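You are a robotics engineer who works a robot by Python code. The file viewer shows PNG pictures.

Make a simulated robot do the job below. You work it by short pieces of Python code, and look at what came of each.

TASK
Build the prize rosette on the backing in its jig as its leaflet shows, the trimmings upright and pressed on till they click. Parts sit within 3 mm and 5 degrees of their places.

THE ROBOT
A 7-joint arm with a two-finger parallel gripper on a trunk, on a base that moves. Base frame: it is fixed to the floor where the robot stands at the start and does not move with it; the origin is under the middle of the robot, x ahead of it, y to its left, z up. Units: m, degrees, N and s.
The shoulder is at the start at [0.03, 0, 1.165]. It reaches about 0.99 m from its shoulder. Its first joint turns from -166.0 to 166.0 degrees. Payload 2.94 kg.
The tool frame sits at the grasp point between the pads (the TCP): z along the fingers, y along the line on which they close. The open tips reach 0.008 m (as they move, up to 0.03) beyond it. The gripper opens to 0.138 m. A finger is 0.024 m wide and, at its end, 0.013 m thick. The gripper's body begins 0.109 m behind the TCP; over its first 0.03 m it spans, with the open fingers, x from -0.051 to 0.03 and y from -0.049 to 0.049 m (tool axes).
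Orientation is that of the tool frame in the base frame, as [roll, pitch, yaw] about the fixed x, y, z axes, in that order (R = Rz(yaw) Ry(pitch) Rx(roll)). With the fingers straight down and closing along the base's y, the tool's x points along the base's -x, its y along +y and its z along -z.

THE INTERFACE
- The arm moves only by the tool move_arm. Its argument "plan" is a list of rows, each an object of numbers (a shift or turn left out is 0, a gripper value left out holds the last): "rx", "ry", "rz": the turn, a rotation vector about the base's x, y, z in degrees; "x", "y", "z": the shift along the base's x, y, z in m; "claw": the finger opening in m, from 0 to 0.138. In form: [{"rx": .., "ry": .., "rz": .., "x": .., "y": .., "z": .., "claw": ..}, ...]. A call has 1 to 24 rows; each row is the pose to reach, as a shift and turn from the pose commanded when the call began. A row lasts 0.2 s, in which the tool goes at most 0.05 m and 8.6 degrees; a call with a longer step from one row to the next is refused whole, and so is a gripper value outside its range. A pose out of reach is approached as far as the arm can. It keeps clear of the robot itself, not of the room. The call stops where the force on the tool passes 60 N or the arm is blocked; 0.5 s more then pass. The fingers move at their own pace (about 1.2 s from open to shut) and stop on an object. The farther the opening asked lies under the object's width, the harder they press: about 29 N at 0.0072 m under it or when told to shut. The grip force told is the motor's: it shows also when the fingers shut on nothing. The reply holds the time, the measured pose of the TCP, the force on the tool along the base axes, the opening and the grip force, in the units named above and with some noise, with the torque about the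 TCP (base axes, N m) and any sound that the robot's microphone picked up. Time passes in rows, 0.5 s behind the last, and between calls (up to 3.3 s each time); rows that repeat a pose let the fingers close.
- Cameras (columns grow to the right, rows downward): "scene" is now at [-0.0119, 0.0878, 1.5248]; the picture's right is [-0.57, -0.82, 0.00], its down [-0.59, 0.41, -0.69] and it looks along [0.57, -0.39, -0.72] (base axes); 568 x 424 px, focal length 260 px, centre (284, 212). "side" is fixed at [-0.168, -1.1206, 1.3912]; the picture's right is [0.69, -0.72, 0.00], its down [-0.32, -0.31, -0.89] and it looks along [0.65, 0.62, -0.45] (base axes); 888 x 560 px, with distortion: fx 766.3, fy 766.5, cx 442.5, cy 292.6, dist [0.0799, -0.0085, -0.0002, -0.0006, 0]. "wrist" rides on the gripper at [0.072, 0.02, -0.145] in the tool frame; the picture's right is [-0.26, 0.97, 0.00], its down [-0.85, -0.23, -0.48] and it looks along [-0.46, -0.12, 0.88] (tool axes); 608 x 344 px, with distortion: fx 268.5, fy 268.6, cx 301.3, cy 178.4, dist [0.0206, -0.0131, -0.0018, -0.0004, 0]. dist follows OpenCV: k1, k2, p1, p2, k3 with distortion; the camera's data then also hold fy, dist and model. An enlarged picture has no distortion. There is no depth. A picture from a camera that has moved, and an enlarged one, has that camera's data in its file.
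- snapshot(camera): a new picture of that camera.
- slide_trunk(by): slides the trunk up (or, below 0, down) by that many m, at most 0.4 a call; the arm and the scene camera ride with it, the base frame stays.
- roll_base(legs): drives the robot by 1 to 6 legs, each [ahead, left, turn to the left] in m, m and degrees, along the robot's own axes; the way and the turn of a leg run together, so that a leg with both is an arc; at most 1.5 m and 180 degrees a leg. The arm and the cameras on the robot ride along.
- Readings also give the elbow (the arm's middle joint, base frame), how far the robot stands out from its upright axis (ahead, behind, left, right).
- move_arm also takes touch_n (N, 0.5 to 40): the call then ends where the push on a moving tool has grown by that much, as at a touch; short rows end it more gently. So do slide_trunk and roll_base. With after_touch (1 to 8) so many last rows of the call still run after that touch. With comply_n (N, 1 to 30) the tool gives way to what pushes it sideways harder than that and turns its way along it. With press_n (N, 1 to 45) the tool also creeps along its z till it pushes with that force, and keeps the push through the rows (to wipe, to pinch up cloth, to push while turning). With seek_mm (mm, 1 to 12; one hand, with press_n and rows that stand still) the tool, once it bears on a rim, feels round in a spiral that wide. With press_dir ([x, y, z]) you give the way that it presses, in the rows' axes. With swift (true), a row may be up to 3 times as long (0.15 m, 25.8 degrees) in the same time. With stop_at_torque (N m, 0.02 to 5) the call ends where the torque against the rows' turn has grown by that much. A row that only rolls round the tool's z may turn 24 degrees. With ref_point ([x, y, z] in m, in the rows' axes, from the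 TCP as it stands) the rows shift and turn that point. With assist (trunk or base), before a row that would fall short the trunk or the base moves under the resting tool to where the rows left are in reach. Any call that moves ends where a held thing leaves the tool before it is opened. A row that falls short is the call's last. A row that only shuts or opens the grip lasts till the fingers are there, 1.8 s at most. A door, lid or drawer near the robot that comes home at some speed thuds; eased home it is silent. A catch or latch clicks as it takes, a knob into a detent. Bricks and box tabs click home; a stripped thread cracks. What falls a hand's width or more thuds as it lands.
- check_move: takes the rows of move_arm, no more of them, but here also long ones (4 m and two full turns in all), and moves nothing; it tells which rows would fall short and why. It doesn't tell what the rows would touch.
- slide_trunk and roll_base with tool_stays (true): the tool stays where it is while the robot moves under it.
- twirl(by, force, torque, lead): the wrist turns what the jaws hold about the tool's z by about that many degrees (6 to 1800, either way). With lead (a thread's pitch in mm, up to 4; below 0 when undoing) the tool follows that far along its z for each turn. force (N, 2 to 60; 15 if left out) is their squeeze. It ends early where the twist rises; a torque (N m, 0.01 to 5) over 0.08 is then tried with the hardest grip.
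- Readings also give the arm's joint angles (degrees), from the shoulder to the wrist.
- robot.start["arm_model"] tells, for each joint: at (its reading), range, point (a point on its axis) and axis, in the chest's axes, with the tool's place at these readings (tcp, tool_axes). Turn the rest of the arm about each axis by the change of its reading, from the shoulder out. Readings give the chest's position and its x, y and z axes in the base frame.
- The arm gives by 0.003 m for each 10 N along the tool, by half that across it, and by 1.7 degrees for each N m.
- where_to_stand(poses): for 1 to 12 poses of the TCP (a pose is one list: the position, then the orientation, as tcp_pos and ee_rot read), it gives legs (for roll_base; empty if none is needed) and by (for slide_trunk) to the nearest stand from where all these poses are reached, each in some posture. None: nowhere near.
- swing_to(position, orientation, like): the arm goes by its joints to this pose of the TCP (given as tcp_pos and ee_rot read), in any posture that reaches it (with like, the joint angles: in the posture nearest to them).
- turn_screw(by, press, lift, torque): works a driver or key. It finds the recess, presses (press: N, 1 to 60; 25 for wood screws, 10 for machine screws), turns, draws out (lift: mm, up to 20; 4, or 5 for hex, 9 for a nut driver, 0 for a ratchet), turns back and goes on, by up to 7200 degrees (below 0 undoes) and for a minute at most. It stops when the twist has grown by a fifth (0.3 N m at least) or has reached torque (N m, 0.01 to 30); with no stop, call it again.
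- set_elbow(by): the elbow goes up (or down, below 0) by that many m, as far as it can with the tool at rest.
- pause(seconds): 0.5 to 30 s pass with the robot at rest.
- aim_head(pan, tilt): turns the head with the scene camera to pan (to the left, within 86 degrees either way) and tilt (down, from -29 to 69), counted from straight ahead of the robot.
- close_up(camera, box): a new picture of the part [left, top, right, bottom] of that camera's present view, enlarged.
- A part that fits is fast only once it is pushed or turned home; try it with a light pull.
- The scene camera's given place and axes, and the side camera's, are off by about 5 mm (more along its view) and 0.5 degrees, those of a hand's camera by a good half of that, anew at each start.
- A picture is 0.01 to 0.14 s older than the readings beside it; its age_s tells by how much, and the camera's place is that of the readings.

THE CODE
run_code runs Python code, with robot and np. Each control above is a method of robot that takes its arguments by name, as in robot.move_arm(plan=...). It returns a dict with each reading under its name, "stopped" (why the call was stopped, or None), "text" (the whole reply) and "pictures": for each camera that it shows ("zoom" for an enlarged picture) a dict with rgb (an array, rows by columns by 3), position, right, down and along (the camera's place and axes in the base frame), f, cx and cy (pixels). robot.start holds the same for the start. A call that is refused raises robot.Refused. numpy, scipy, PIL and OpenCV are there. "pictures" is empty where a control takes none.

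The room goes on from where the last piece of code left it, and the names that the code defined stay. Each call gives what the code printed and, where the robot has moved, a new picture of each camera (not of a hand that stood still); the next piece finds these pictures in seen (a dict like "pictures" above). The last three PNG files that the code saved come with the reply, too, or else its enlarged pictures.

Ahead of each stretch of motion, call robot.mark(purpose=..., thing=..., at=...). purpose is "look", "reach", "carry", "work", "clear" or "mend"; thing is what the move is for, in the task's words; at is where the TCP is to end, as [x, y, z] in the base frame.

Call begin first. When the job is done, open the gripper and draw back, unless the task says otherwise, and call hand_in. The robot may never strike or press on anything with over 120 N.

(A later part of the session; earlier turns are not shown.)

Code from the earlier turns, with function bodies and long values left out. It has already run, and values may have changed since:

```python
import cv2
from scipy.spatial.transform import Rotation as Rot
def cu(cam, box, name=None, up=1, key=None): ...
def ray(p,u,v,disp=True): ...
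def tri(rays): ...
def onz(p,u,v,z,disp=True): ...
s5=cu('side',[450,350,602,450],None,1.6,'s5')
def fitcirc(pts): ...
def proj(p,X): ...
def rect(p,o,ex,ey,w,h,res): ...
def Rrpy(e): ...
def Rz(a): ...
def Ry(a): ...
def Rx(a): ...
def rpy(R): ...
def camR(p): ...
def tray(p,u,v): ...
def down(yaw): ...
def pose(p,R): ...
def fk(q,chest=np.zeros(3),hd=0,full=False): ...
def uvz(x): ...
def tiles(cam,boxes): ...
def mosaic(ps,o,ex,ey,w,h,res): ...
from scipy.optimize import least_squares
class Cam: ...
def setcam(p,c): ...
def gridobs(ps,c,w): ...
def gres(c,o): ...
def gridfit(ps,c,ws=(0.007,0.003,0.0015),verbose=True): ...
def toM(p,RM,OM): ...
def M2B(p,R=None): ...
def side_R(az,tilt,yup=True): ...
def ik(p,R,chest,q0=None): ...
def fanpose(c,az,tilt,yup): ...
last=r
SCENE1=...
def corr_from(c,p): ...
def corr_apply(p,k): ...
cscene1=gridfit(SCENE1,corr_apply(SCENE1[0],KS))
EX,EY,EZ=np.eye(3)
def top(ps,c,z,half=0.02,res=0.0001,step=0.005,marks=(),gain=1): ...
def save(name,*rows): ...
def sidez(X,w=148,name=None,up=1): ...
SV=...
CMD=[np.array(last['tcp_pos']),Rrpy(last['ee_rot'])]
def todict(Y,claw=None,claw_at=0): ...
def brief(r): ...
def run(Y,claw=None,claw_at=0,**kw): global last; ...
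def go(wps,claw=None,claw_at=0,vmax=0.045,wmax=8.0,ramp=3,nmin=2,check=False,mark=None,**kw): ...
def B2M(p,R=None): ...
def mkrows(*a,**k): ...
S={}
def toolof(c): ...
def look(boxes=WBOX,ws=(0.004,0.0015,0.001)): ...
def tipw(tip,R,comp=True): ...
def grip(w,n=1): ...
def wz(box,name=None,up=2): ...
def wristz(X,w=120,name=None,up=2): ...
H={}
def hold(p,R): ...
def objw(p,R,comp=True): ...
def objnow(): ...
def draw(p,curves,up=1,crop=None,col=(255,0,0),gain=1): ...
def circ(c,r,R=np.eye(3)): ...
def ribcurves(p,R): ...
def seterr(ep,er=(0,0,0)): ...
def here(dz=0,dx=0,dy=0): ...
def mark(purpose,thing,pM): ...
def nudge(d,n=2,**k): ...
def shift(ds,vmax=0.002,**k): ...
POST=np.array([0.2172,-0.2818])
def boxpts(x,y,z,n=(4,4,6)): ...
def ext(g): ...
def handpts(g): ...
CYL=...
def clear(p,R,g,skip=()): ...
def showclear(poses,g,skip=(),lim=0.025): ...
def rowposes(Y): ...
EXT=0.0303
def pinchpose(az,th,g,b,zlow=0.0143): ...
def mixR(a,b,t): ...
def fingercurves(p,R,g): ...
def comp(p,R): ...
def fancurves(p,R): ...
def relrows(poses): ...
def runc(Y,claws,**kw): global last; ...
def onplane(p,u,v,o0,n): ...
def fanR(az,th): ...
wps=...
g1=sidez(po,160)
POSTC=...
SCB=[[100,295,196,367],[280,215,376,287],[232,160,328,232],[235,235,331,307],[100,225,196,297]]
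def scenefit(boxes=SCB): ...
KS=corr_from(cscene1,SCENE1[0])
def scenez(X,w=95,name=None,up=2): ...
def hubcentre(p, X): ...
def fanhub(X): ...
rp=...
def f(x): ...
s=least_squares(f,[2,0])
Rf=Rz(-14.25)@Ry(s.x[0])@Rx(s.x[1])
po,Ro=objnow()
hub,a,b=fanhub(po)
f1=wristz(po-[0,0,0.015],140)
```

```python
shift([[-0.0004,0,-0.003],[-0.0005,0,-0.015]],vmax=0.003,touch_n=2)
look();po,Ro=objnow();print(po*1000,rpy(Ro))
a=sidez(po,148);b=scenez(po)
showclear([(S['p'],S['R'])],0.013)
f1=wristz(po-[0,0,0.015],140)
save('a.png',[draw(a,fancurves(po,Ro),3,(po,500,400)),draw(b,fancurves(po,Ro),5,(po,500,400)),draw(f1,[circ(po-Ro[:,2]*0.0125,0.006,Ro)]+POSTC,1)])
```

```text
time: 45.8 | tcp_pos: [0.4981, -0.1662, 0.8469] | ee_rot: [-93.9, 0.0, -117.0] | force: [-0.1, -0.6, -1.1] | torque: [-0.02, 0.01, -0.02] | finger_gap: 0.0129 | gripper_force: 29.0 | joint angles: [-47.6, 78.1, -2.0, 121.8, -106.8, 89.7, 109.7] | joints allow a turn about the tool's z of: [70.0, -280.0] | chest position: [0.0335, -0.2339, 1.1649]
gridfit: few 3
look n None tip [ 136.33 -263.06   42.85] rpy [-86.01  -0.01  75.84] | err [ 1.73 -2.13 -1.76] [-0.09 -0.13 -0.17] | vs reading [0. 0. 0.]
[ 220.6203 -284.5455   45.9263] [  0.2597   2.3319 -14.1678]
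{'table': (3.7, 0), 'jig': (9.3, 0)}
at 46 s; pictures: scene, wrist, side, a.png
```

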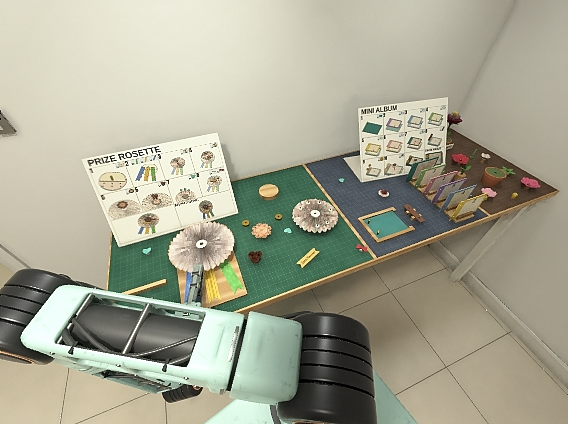

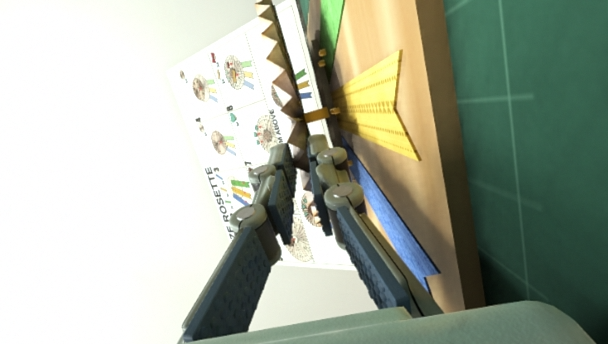

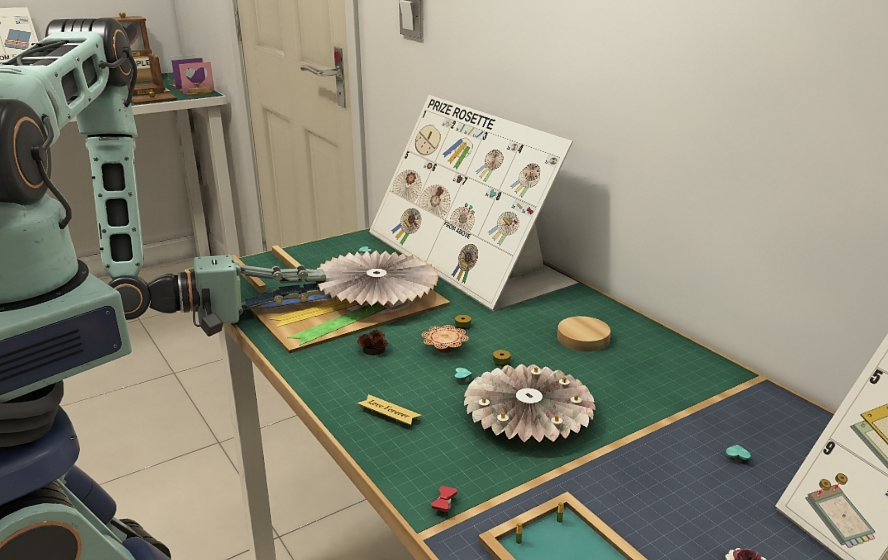

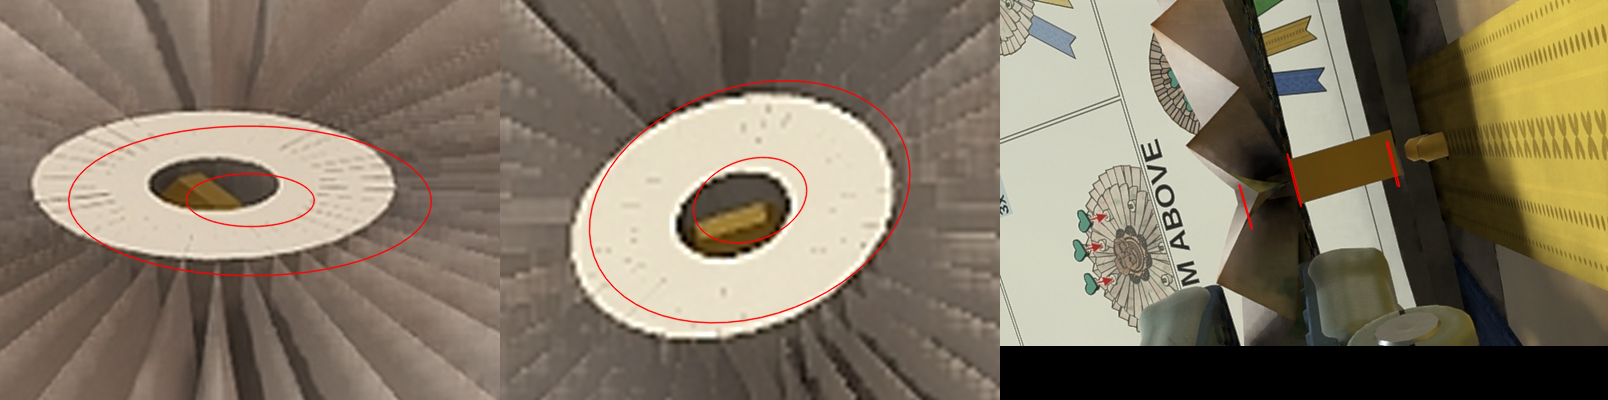

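```python
seterr([-1.15,0.87,-0.35])
pc,Rc=here();tip0=pc+Rc[:,2]*EXT;d=Rz(-14.2)[:,0];print(tip0)
poses=[]
for adv,up,th in [(0,0,4.3),(0,-0.001,6),(0.0008,-0.003,9),(0.001,-0.0055,11.5),(-0.004,-0.006,12),(-0.013,-0.006,12),(-0.024,-0.0055,12.5),(-0.030,-0.004,13)]:
    R=side_R(-14.05,th,False);poses.append((tip0+d*adv+EZ*up-R[:,2]*EXT,R))
showclear([(p+S['ep'],R) for p,R in poses],0.030,skip=('post',))
Y=relrows(poses);t=robot.check_move(plan=todict(Y))['text'];print(t)
assert 'every row' in t
mark('clear','large pleated fan',poses[-1][0])
r=runc(Y,[0.018,0.024,0.030]+[None]*5)
PF=np.array([*POST,0.024])
g1=sidez(PF,160);save('a.png',draw(g1,fancurves(PF,np.eye(3)),1.5))
```

```text
[ 0.1346 -0.2608  0.0445]
{'table': (5.8, 0), 'jig': (2.5, 4)}
every row is in reach
time: 47.8 | tcp_pos: [0.4732, -0.1523, 0.8488] | ee_rot: [-103.0, 0.0, -116.9] | force: [-1.0, -0.5, -0.1] | torque: [-0.01, 0.01, 0.01] | finger_gap: 0.0297 | gripper_force: 0.0 | joint angles: [-47.2, 71.1, 1.9, 128.5, -108.0, 84.4, 108.5] | joints allow a turn about the tool's z of: [80.0, -280.0] | chest position: [0.0336, -0.2339, 1.1649]
at 48 s; pictures: scene, wrist, side, a.png
```

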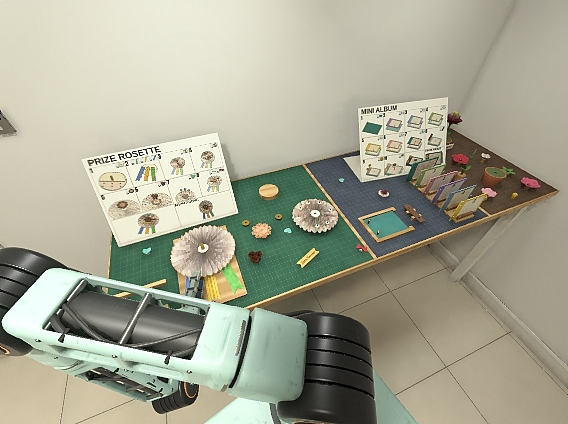

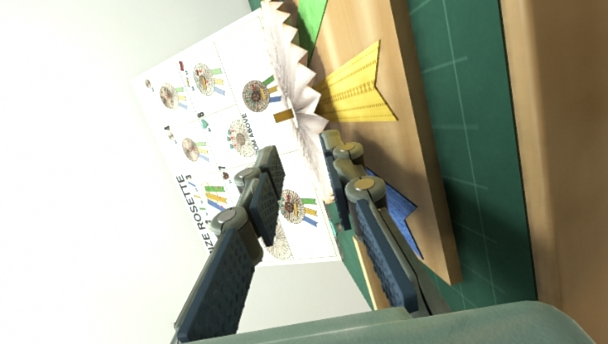

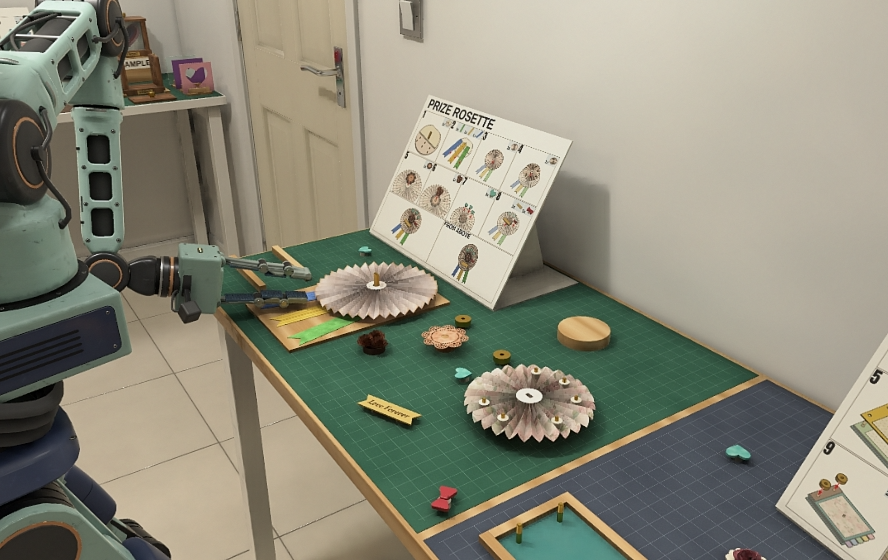

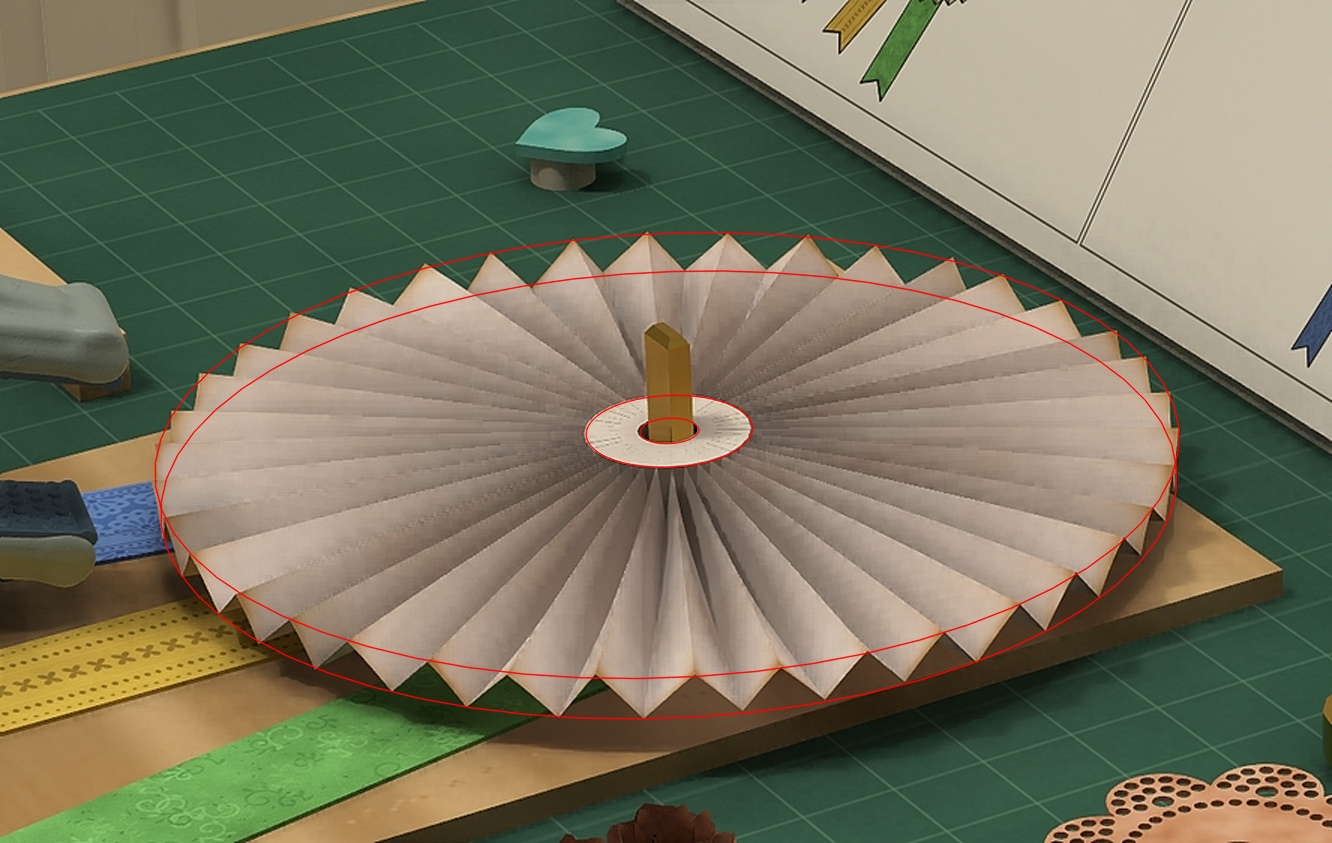

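```python
CYL['bf']=(*POST,0.105,0.0245)
SF=np.array([0.2173,-0.6931,0.0305])
scenefit([[280,215,376,287],[232,160,328,232],[235,235,331,307],[100,225,196,297]])
a=SV['sf'];b=scenez(SF)
ca=hubcentre(a,SF);cb=hubcentre(b,SF)
print([tri([ray(a,*ca[i],False),ray(b,*cb[i],False)]) for i in (0,1)])
for u,v in [(802,160),(1056,250),(1161,409),(988,595),(504,571),(333,433)]: print((onz(s5,u,v,0.0363)-SF)*1000)
print([(onz(s5,u,v,0.0305)-SF)*1000 for u,v in [(700,399),(733,386),(779,421),(747,434)]])
ST=np.array([[44.6,40.15],[60,0],[44.6,-40.15],[-5.2,-59.8],[-57.5,-20],[-57.5,20]])/1000
mk=[(*(SF[:2]+s_),0.0068) for s_ in ST]+[(*SF[:2],0.017)]
save('a.png',[top(a,SF,0.0305,0.075,0.0002,marks=mk),top(b,SF,0.0305,0.075,0.0002,marks=mk)])
```

```text
gridfit n 1080 mad mm 0.016 dC [ 0.0028 -0.1361 -0.0997] dR [ 0.0111  0.0046 -0.002 ]
[(array([ 0.217 , -0.6939,  0.0303]), [np.float64(2.5898059013412e-05), np.float64(2.5898059013511446e-05)]), (array([ 0.217 , -0.6939,  0.0305]), [np.float64(5.416881326082443e-06), np.float64(5.416881326041298e-06)])]
[44.4206 40.1113  5.8   ]
[59.8034 -0.1482  5.8   ]
[ 44.4132 -40.1845   5.8   ]
[ -6.0673 -61.174    5.8   ]
[-58.0489 -20.2202   5.8   ]
[-57.971   19.9573   5.8   ]
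[array([-3.3453,  4.663 , -0.    ]), array([ 2.7653,  4.6643, -0.    ]), array([ 2.6133, -6.0147, -0.    ]), array([-3.3279, -6.0633, -0.    ])]
at 48 s; pictures: a.png
```

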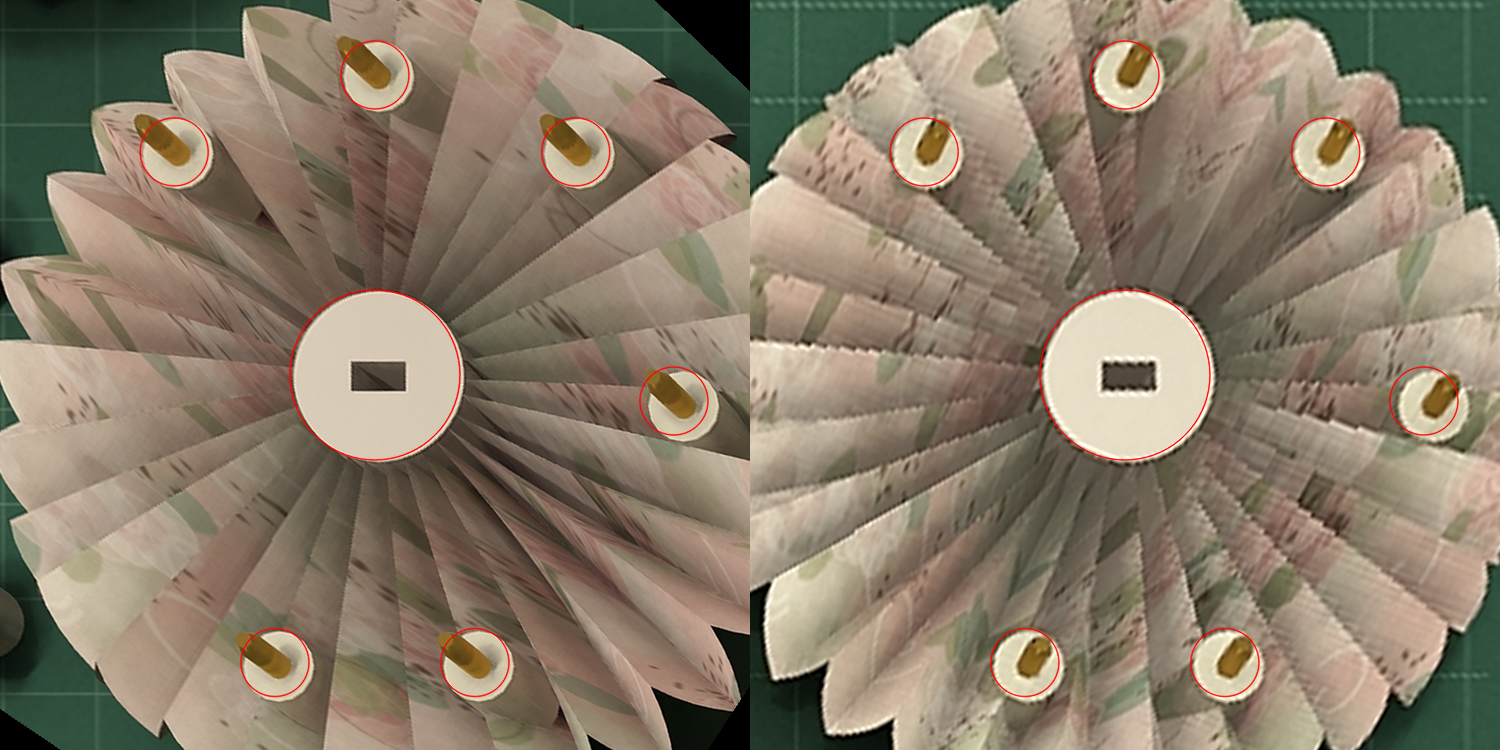

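```python
SF=np.array([0.2170,-0.6938,0.0304])
ST=np.array([[44.6,40.15],[60,0],[44.6,-40.15],[-5.7,-60.3],[-57.6,-20],[-57.6,20]])/1000
gc=SF[:2]+(ST[1]+ST[5])/2;Rg=down(80.35);print(ext(0.138),ext(0.131),ext(0.1238))
p0_,R0_=here();seterr([-1,0,0.5])
wps=[(p0_+[0,-0.002,0.035],mixR(R0_,Rg,0.1)),(np.array([0.16,-0.45,0.135]),mixR(R0_,Rg,0.65)),(np.array([gc[0],gc[1]+0.012,0.088]),mixR(R0_,Rg,0.99)),comp([*gc,0.058],Rg)]
Y=go(wps,vmax=0.04,wmax=7,check=True);showclear(rowposes(Y)[:8],0.03);showclear(rowposes(Y)[7:],0.131)
r=go(wps,vmax=0.04,wmax=7,claw=0.131,claw_at=0.45,mark=('reach','small pleated fan',[*gc,0.046]))
look()
g1=sidez(SF+[0,0,0.015],160);save('a.png',draw(g1,fingercurves(S['p'],S['R'],last['finger_gap']),1.6))
fa=wristz(S['p']+S['R']@[0,0.066,0.012],102);fb=wristz(S['p']+S['R']@[0,-0.066,0.012],102)
save('b.png',[draw(f_,fingercurves(S['p'],S['R'],last['finger_gap']),1.4) for f_ in (fb,fa)])
```

```text
0.008074626195137786 0.011240095027205316 0.014136952385787351
17 would fall short: row 6 (row 6: joint 4 at its end (1 is at the shoulder); short by 0.04 m and 7.0 degrees; another posture of the arm reaches the last pose; with assist the robot looks for a place from which the rows are in reach)
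{'bf': (16.4, 0), 'table': (23.1, 0), 'jig': (15.9, 0)}
{'sf': (9.3, 9)}
time: 49.3 | tcp_pos: [0.4874, -0.2249, 0.9133] | ee_rot: [-129.0, -0.9, -115.9] | force: [-0.6, 0.6, 0.4] | torque: [-0.02, -0.01, -0.05] | finger_gap: 0.0297 | gripper_force: 0.1 | joint angles: [-26.5, 36.2, -2.5, 146.7, -131.5, 51.8, 93.0] | out of reach, approached as far as the arm can: row 6 (row 6: joint 4 at its end (1 is at the shoulder); short by 0.04 m and 7.0 degrees) | joints allow a turn about the tool's z of: [140.0, -320.0] | chest position: [0.0336, -0.2335, 1.1649]
look n (222, np.float64(0.024)) tip [ 129.9  -318.64   94.69] rpy [-51.04   0.98  77.11] | err [-112.19  370.73   56.24] [-10.87 -49.88  -2.58] | vs reading [-1.48  2.9   0.73]
at 49 s; pictures: scene, wrist, side, a.png, b.png
```

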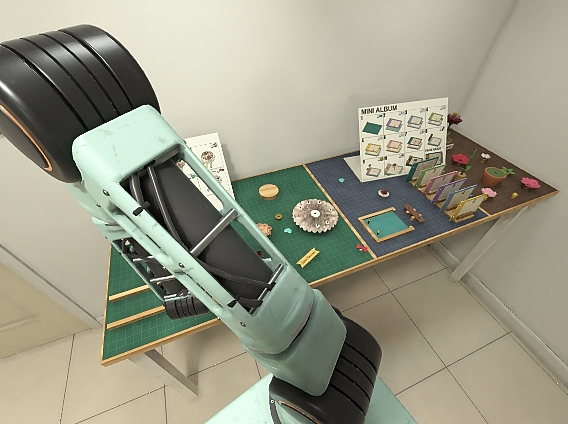

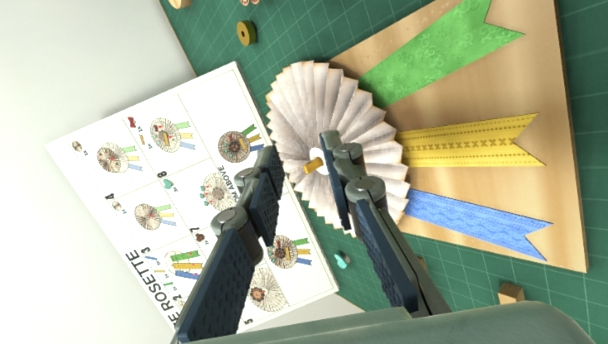

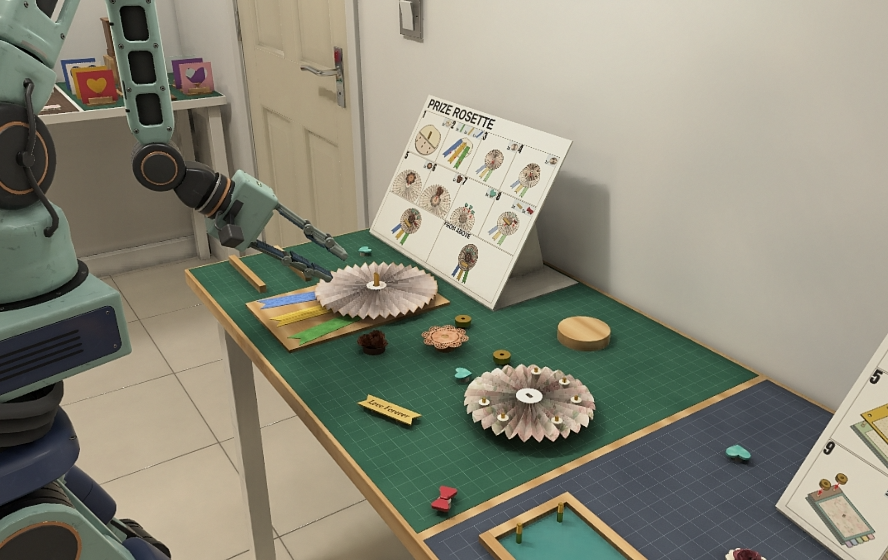

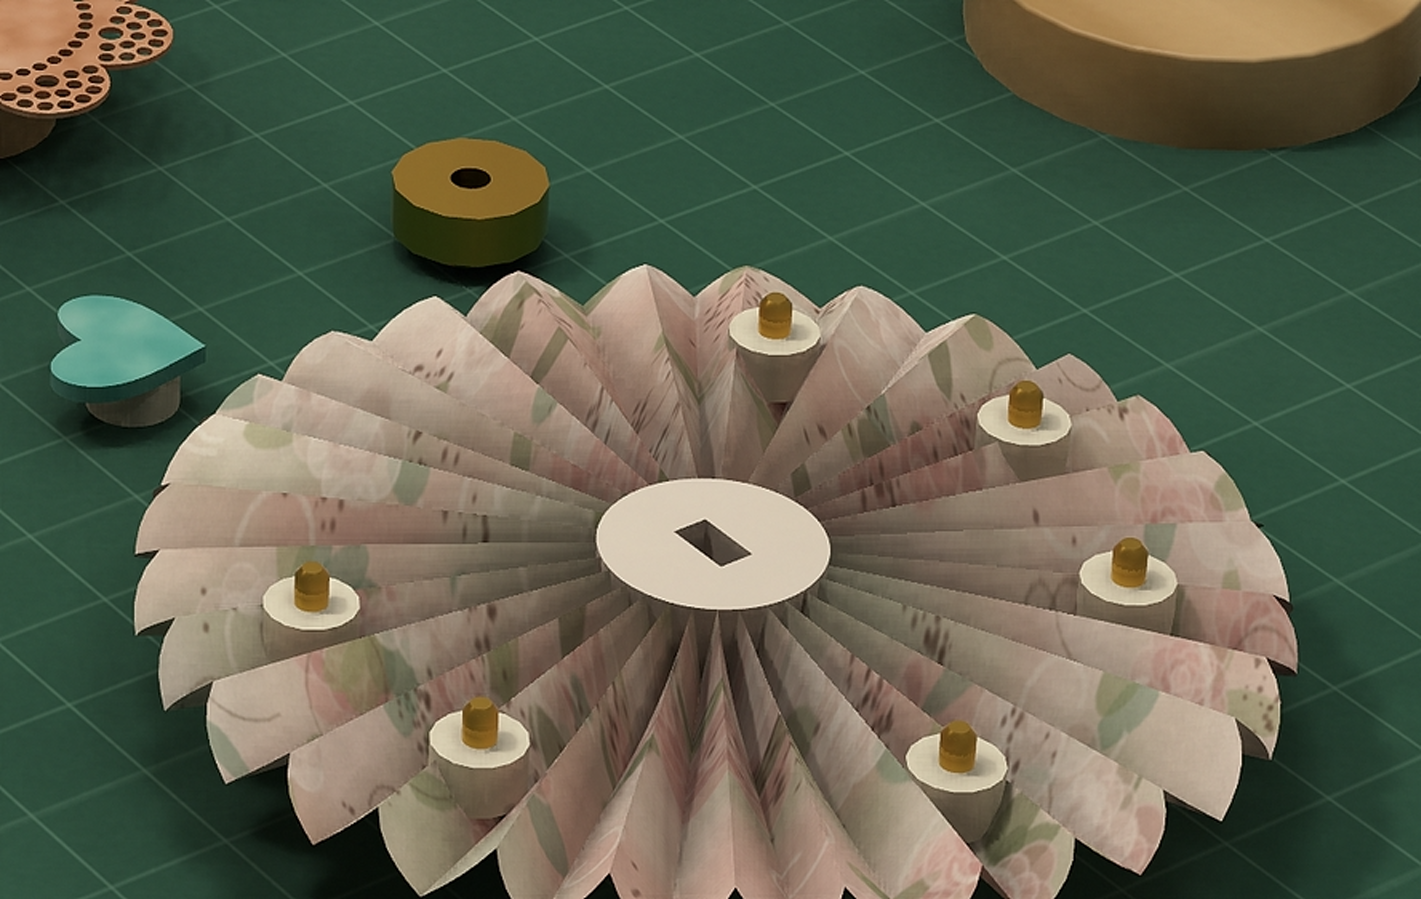

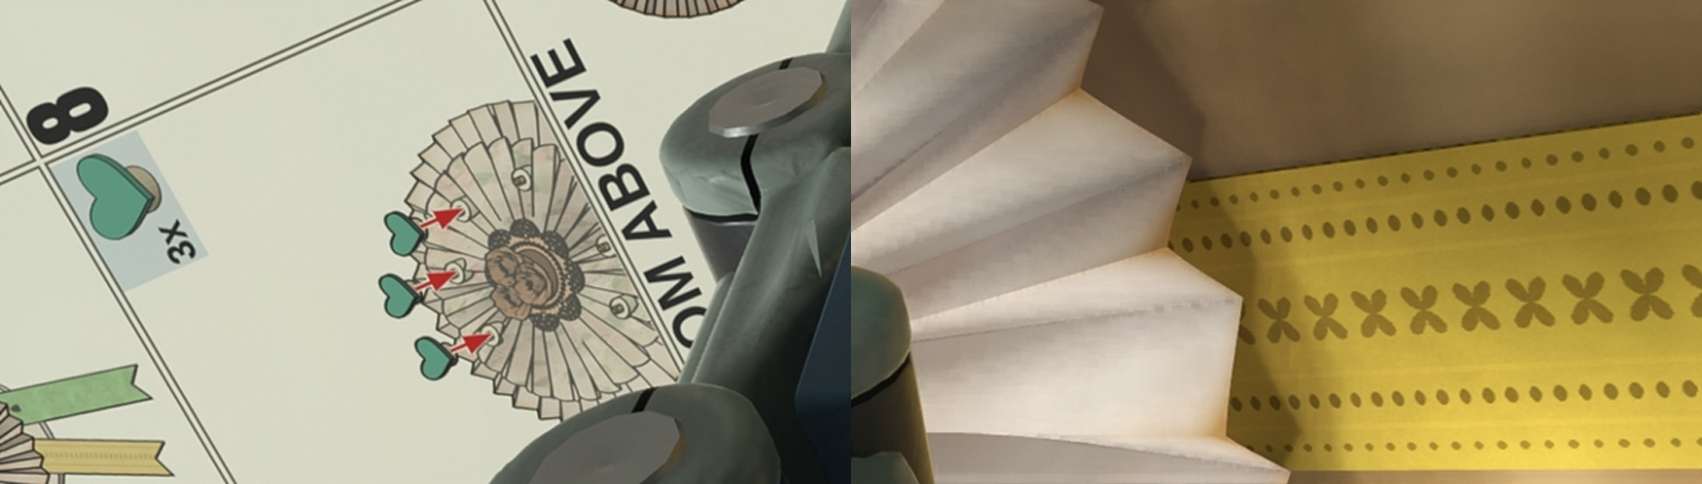

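```python
def resync(ep=(-1.2,0.9,0)):
    CMD[0],CMD[1]=M2B(S['p']-np.array(ep)/1000.,S['R'])
resync()
def go(wps,claw=None,claw_at=0,vmax=0.045,wmax=8.0,ramp=3,nmin=2,check=False,mark=None,**kw):
    wb=[M2B(*w) for w in wps]
    Y=mkrows(wb,vmax,wmax,ramp,nmin)
    if check or np.abs(Y[:,:3]).max()>0.03:
        t=robot.check_move(plan=todict(Y[np.unique(np.linspace(0,len(Y)-1,24).round().astype(int))]))['text']
        if check: print(len(Y),t);return Y
        assert 'every row is in reach' in t,t
    if mark: robot.mark(purpose=mark[0],thing=mark[1],at=[round(float(a),4) for a in (M2B(mark[2]) if len(mark)>2 else wb[-1][0])])
    assert len(Y)<=24,len(Y)
    r=run(Y,claw,claw_at,**kw)
    assert 'out of reach' not in r['text']
    return r
def simq(Y):
    q=np.array(last['joint angles'],float);out=[]
    for y in Y:
        p=CMD[0]+y[:3];R=Rot.from_rotvec(y[3:],degrees=True).as_matrix()@CMD[1]
        for it in range(30):
            pp,RR,pts,axs=fk(q,last['chest position'],0.1,True)
            J=np.r_[np.cross(axs,pp-pts).T,axs.T*0.3];e=np.r_[p-pp,Rot.from_matrix(R@RR.T).as_rotvec()*0.3]
            q+=np.degrees(J.T@np.linalg.solve(J@J.T+1e-5*np.eye(6),e))*0.3
        out.append(q.copy())
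    return np.round(out).astype(int)
p0_,R0_=here();seterr([-1,0,0.5])
wps=[(np.array([0.195,-0.39,0.125]),mixR(R0_,Rg,0.72)),(np.array([0.215,-0.56,0.11]),Rg),(np.array([gc[0],gc[1]+0.012,0.085]),Rg),comp([*gc,0.061],Rg)]
Y=go(wps,vmax=0.04,wmax=7,check=True);print(simq(Y));showclear(rowposes(Y),0.131)
```

```text
16 every row is in reach
[[ -25   35   -3  146 -132   48   91]
 [ -23   32   -5  144 -133   40   86]
 [ -20   28   -8  140 -131   27   78]
 [ -22   28  -16  134 -125   13   66]
 [ -34   32  -37  127 -120   -7   60]
 [ -33   37  -45  120 -126  -22   63]
 [ -27   41  -47  113 -130  -34   63]
 [ -20   44  -47  108 -133  -42   61]
 [ -14   47  -46  102 -134  -47   58]
 [  -8   50  -46   97 -135  -52   56]
 [  -2   52  -46   93 -136  -54   53]
 [   3   54  -45   90 -135  -55   50]
 [   8   57  -45   86 -135  -56   47]
 [  12   59  -44   83 -135  -57   45]
 [  14   61  -43   81 -134  -56   44]
 [  14   62  -43   80 -133  -56   44]]
{'sf': (12.3, 15)}
at 49 s; pictures: scene, wrist, side
```

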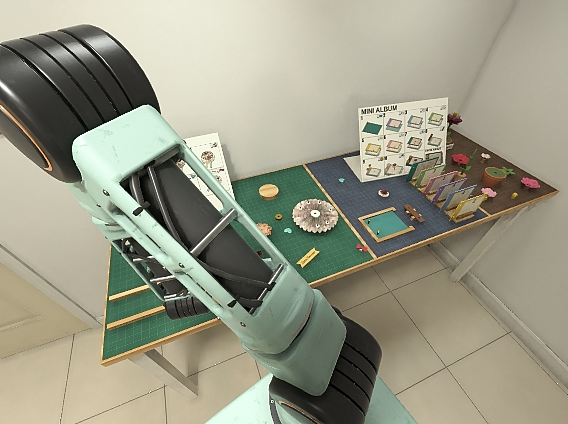

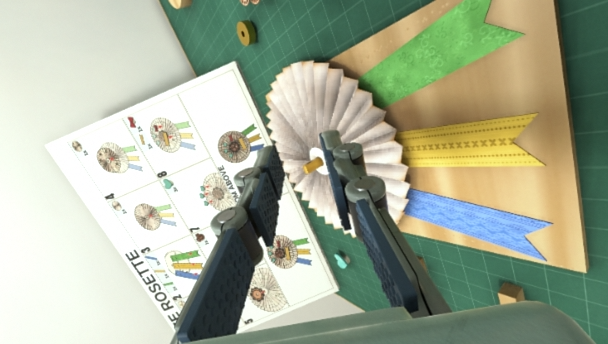

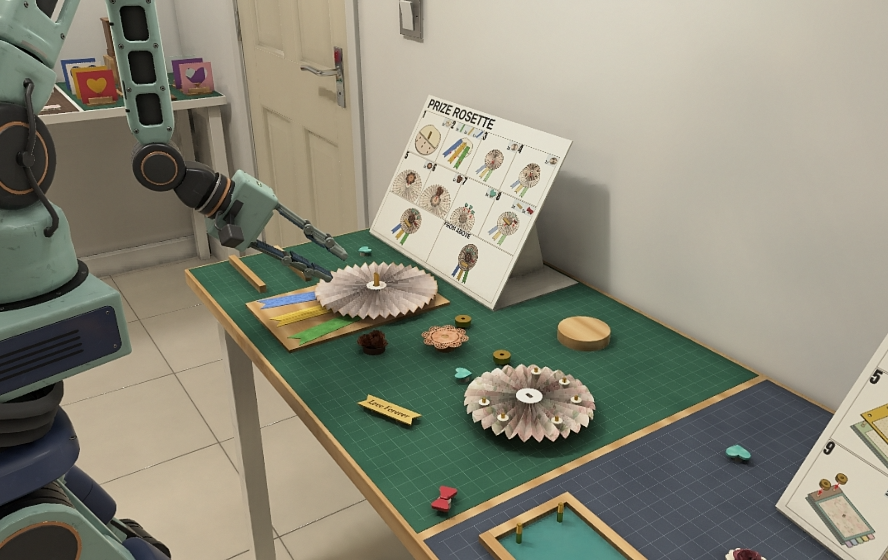

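```python
def lean(az,ang,yaw): return Rz(az)@Ry(-ang)@Rz(-az)@down(yaw)
wps=[(np.array([0.175,-0.40,0.128]),lean(-52,30,78.5)),(np.array([0.212,-0.56,0.11]),lean(-85,10,80)),(np.array([gc[0],gc[1]+0.012,0.085]),Rg),comp([*gc,0.061],Rg)]
Y=go(wps,vmax=0.036,wmax=6,check=True);Q=simq(Y);print(Q);showclear(rowposes(Y),0.131)
assert Q[:,5].min()>12
r=go(wps,vmax=0.036,wmax=6,claw=0.131,claw_at=0.3,mark=('reach','small pleated fan',[*gc,0.046]))
look()
g1=sidez(SF+[0,0,0.015],160);save('a.png',draw(g1,fingercurves(S['p'],S['R'],last['finger_gap']),1.6))
fa=wristz(S['p']+S['R']@[0,0.066,0.012],102);fb=wristz(S['p']+S['R']@[0,-0.066,0.012],102)
save('b.png',[draw(f_,fingercurves(S['p'],S['R'],last['finger_gap']),1.4) for f_ in (fb,fa)])
```

```text
17 every row is in reach
[[ -27   35   -3  146 -130   49   90]
 [ -27   33   -5  143 -125   43   83]
 [ -27   31   -8  139 -116   35   69]
 [ -27   30  -12  135 -101   28   51]
 [ -24   30  -12  129  -83   26   28]
 [ -16   31   -8  124  -68   28    6]
 [  -7   32   -4  120  -57   31  -11]
 [   3   33    1  116  -49   33  -27]
 [  13   34    5  111  -42   35  -41]
 [  23   37   10  106  -36   38  -54]
 [  31   40   13  100  -31   42  -64]
 [  37   43   16   96  -28   44  -72]
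 [  44   46   18   91  -25   45  -80]
 [  49   49   20   86  -23   48  -87]
 [  53   53   21   82  -22   49  -92]
 [  53   55   21   81  -23   49  -93]
 [  53   56   21   80  -23   48  -93]]
{'sf': (12.3, 16)}
time: 53.2 | tcp_pos: [0.514, -0.6089, 0.8602] | ee_rot: [-180.0, 0.6, -112.5] | force: [0.5, -0.1, 0.6] | torque: [-0.02, 0.03, -0.02] | finger_gap: 0.1313 | gripper_force: 0.0 | joint angles: [52.3, 55.4, 19.5, 80.4, -21.1, 48.0, -93.8] | joints allow a turn about the tool's z of: [310.0, -100.0] | chest position: [0.0336, -0.234, 1.1649]
look n (407, np.float64(0.025)) tip [ 217.79 -682.89   30.57] rpy [ 0.02 -0.52 80.39] | err [-1.45  0.63  0.36] [ 0.52 -0.06  0.04] | vs reading [-0.71  1.44 -0.93]
at 53 s; pictures: scene, wrist, side, a.png, b.png
```

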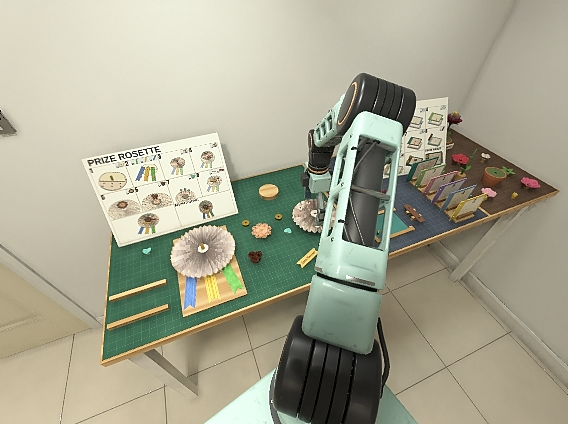

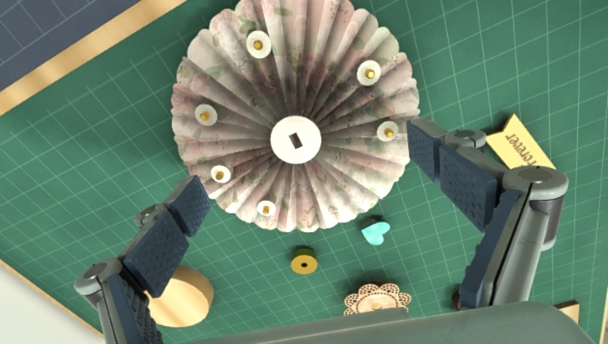

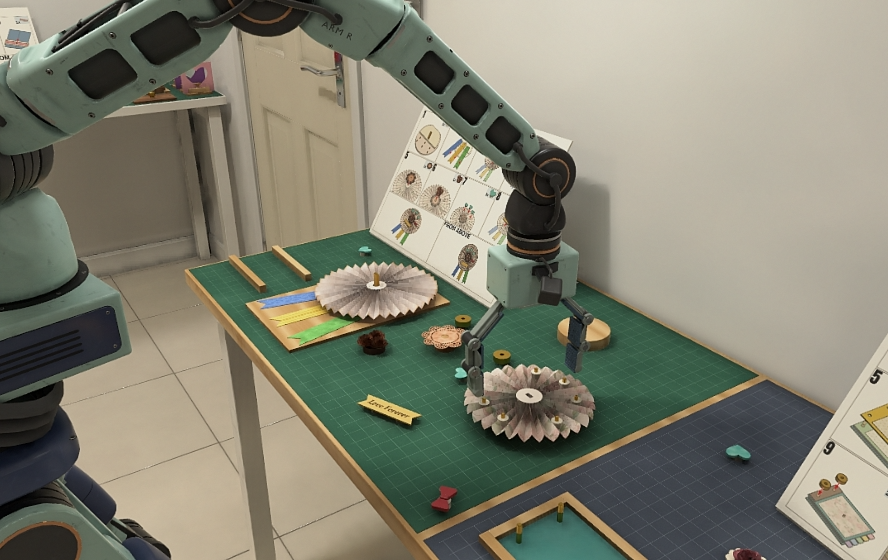

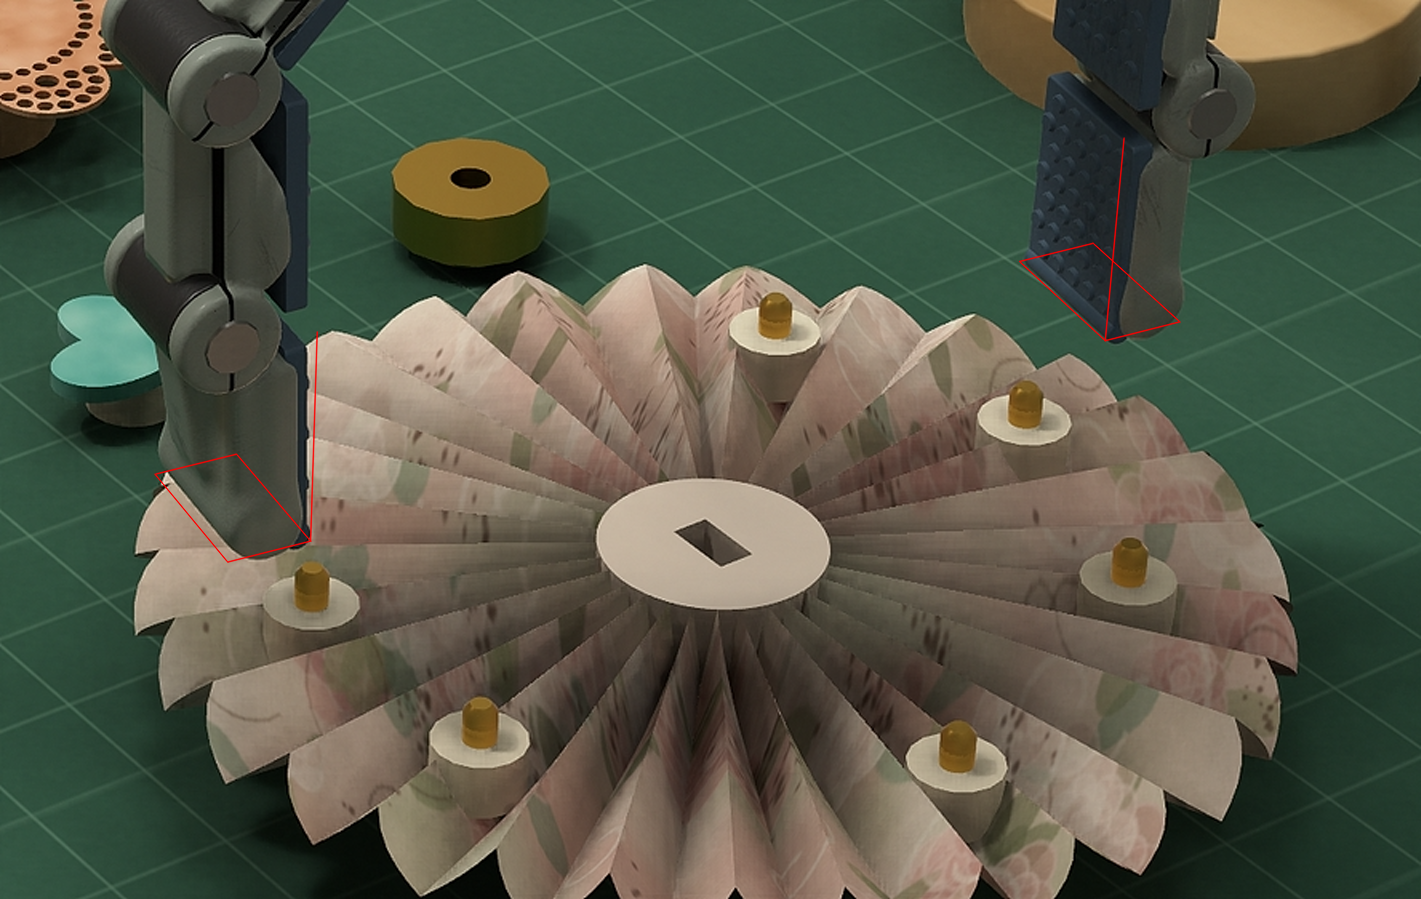

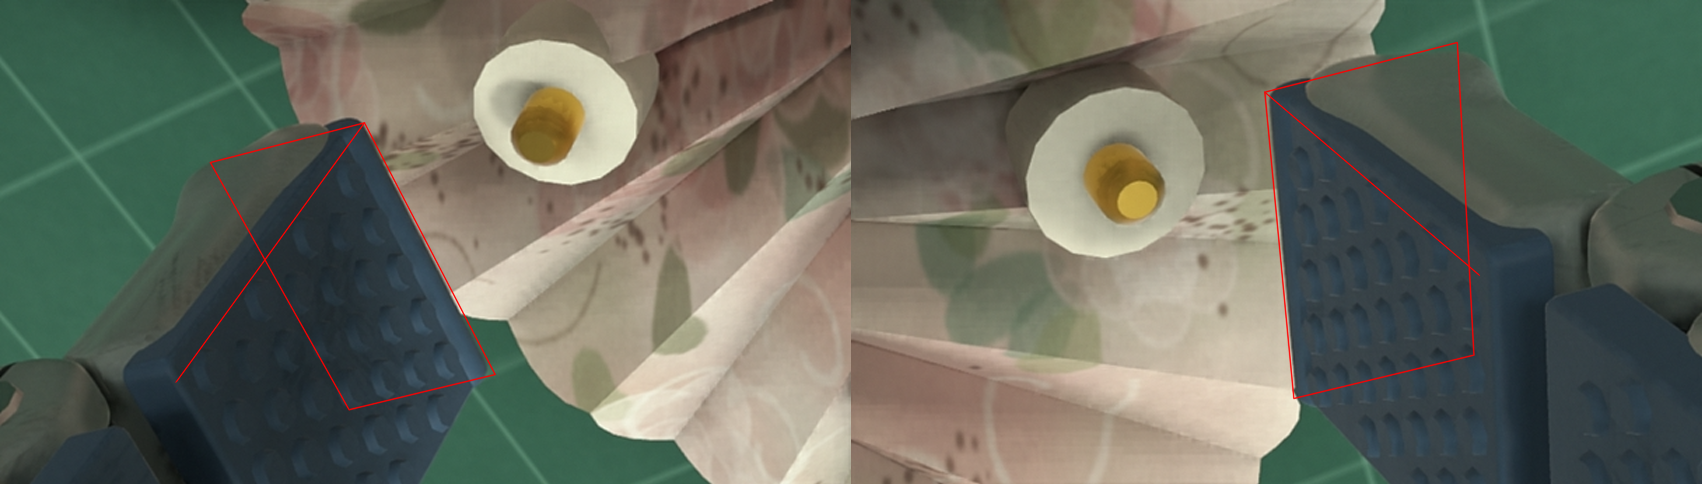

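```python
r=go([comp([*gc,0.0452],Rg)],vmax=0.007,ramp=2)
look();print(S['p']*1000,gc*1000)
save('a.png',np.zeros((8,8,3),np.uint8))
```

```text
time: 54.2 | tcp_pos: [0.5137, -0.6098, 0.8454] | ee_rot: [-179.9, 0.5, -112.5] | force: [0.3, 0.3, 0.0] | torque: [0.01, 0.0, 0.02] | finger_gap: 0.1313 | gripper_force: 0.1 | joint angles: [51.9, 57.1, 19.0, 79.9, -21.5, 46.7, -93.6] | joints allow a turn about the tool's z of: [310.0, -100.0] | chest position: [0.0336, -0.2339, 1.1649]
look n (353, np.float64(0.023)) tip [ 218.55 -683.25   15.41] rpy [-0.05 -0.43 80.38] | err [-1.16  0.96  0.87] [ 0.41 -0.12  0.03] | vs reading [0.28 1.04 0.31]
[ 218.4909 -683.4723   45.7102] [ 218.2 -683.8]
at 54 s; pictures: scene, wrist, side, a.png
```

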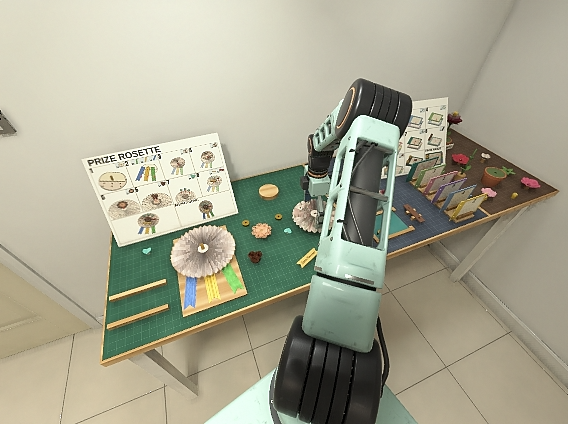

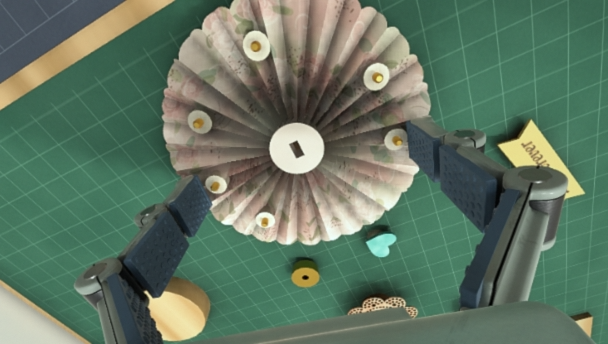

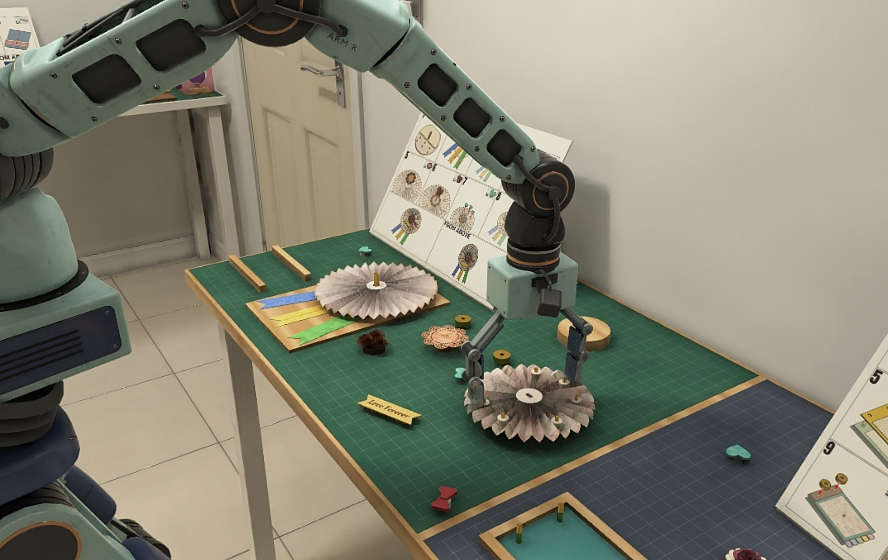

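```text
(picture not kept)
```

```python
nudge([0,0,-0.0006],2,claw=0.1175)
look();print(S['p']*1000)
def sfcurves(p,R): return [circ(p,0.017,R),p+np.array([[3,5.4,0],[3,-5.4,0],[-3,-5.4,0],[-3,5.4,0],[3,5.4,0]])/1000@R.T]+[circ(p+R@[*s_,0],0.007,R) for s_ in ST]
g1=sidez(SF+[0,0,0.005],160);save('a.png',draw(g1,sfcurves(SF,np.eye(3)),1.4))
f1=wz([170,30,450,240]);save('b.png',draw(f1,sfcurves(SF,np.eye(3)),2))
```

```text
time: 55.2 | tcp_pos: [0.5151, -0.6097, 0.8469] | ee_rot: [-180.0, 0.3, -112.4] | force: [0.5, -0.3, 2.2] | torque: [0.05, 0.1, 0.0] | finger_gap: 0.1242 | gripper_force: 22.0 | joint angles: [51.7, 57.1, 18.9, 79.8, -21.6, 46.8, -93.4] | joints allow a turn about the tool's z of: [310.0, -100.0] | chest position: [0.0334, -0.2337, 1.1649]
look n (364, np.float64(0.022)) tip [ 219.07 -682.24   15.85] rpy [ 0.04 -0.29 80.39] | err [-0.58  2.04  1.91] [ 0.3  -0.01  0.04] | vs reading [-0.9  2.3 -0.7]
[ 219.0667 -682.3935   46.1493]
at 55 s; pictures: scene, wrist, side, a.png, b.png
```

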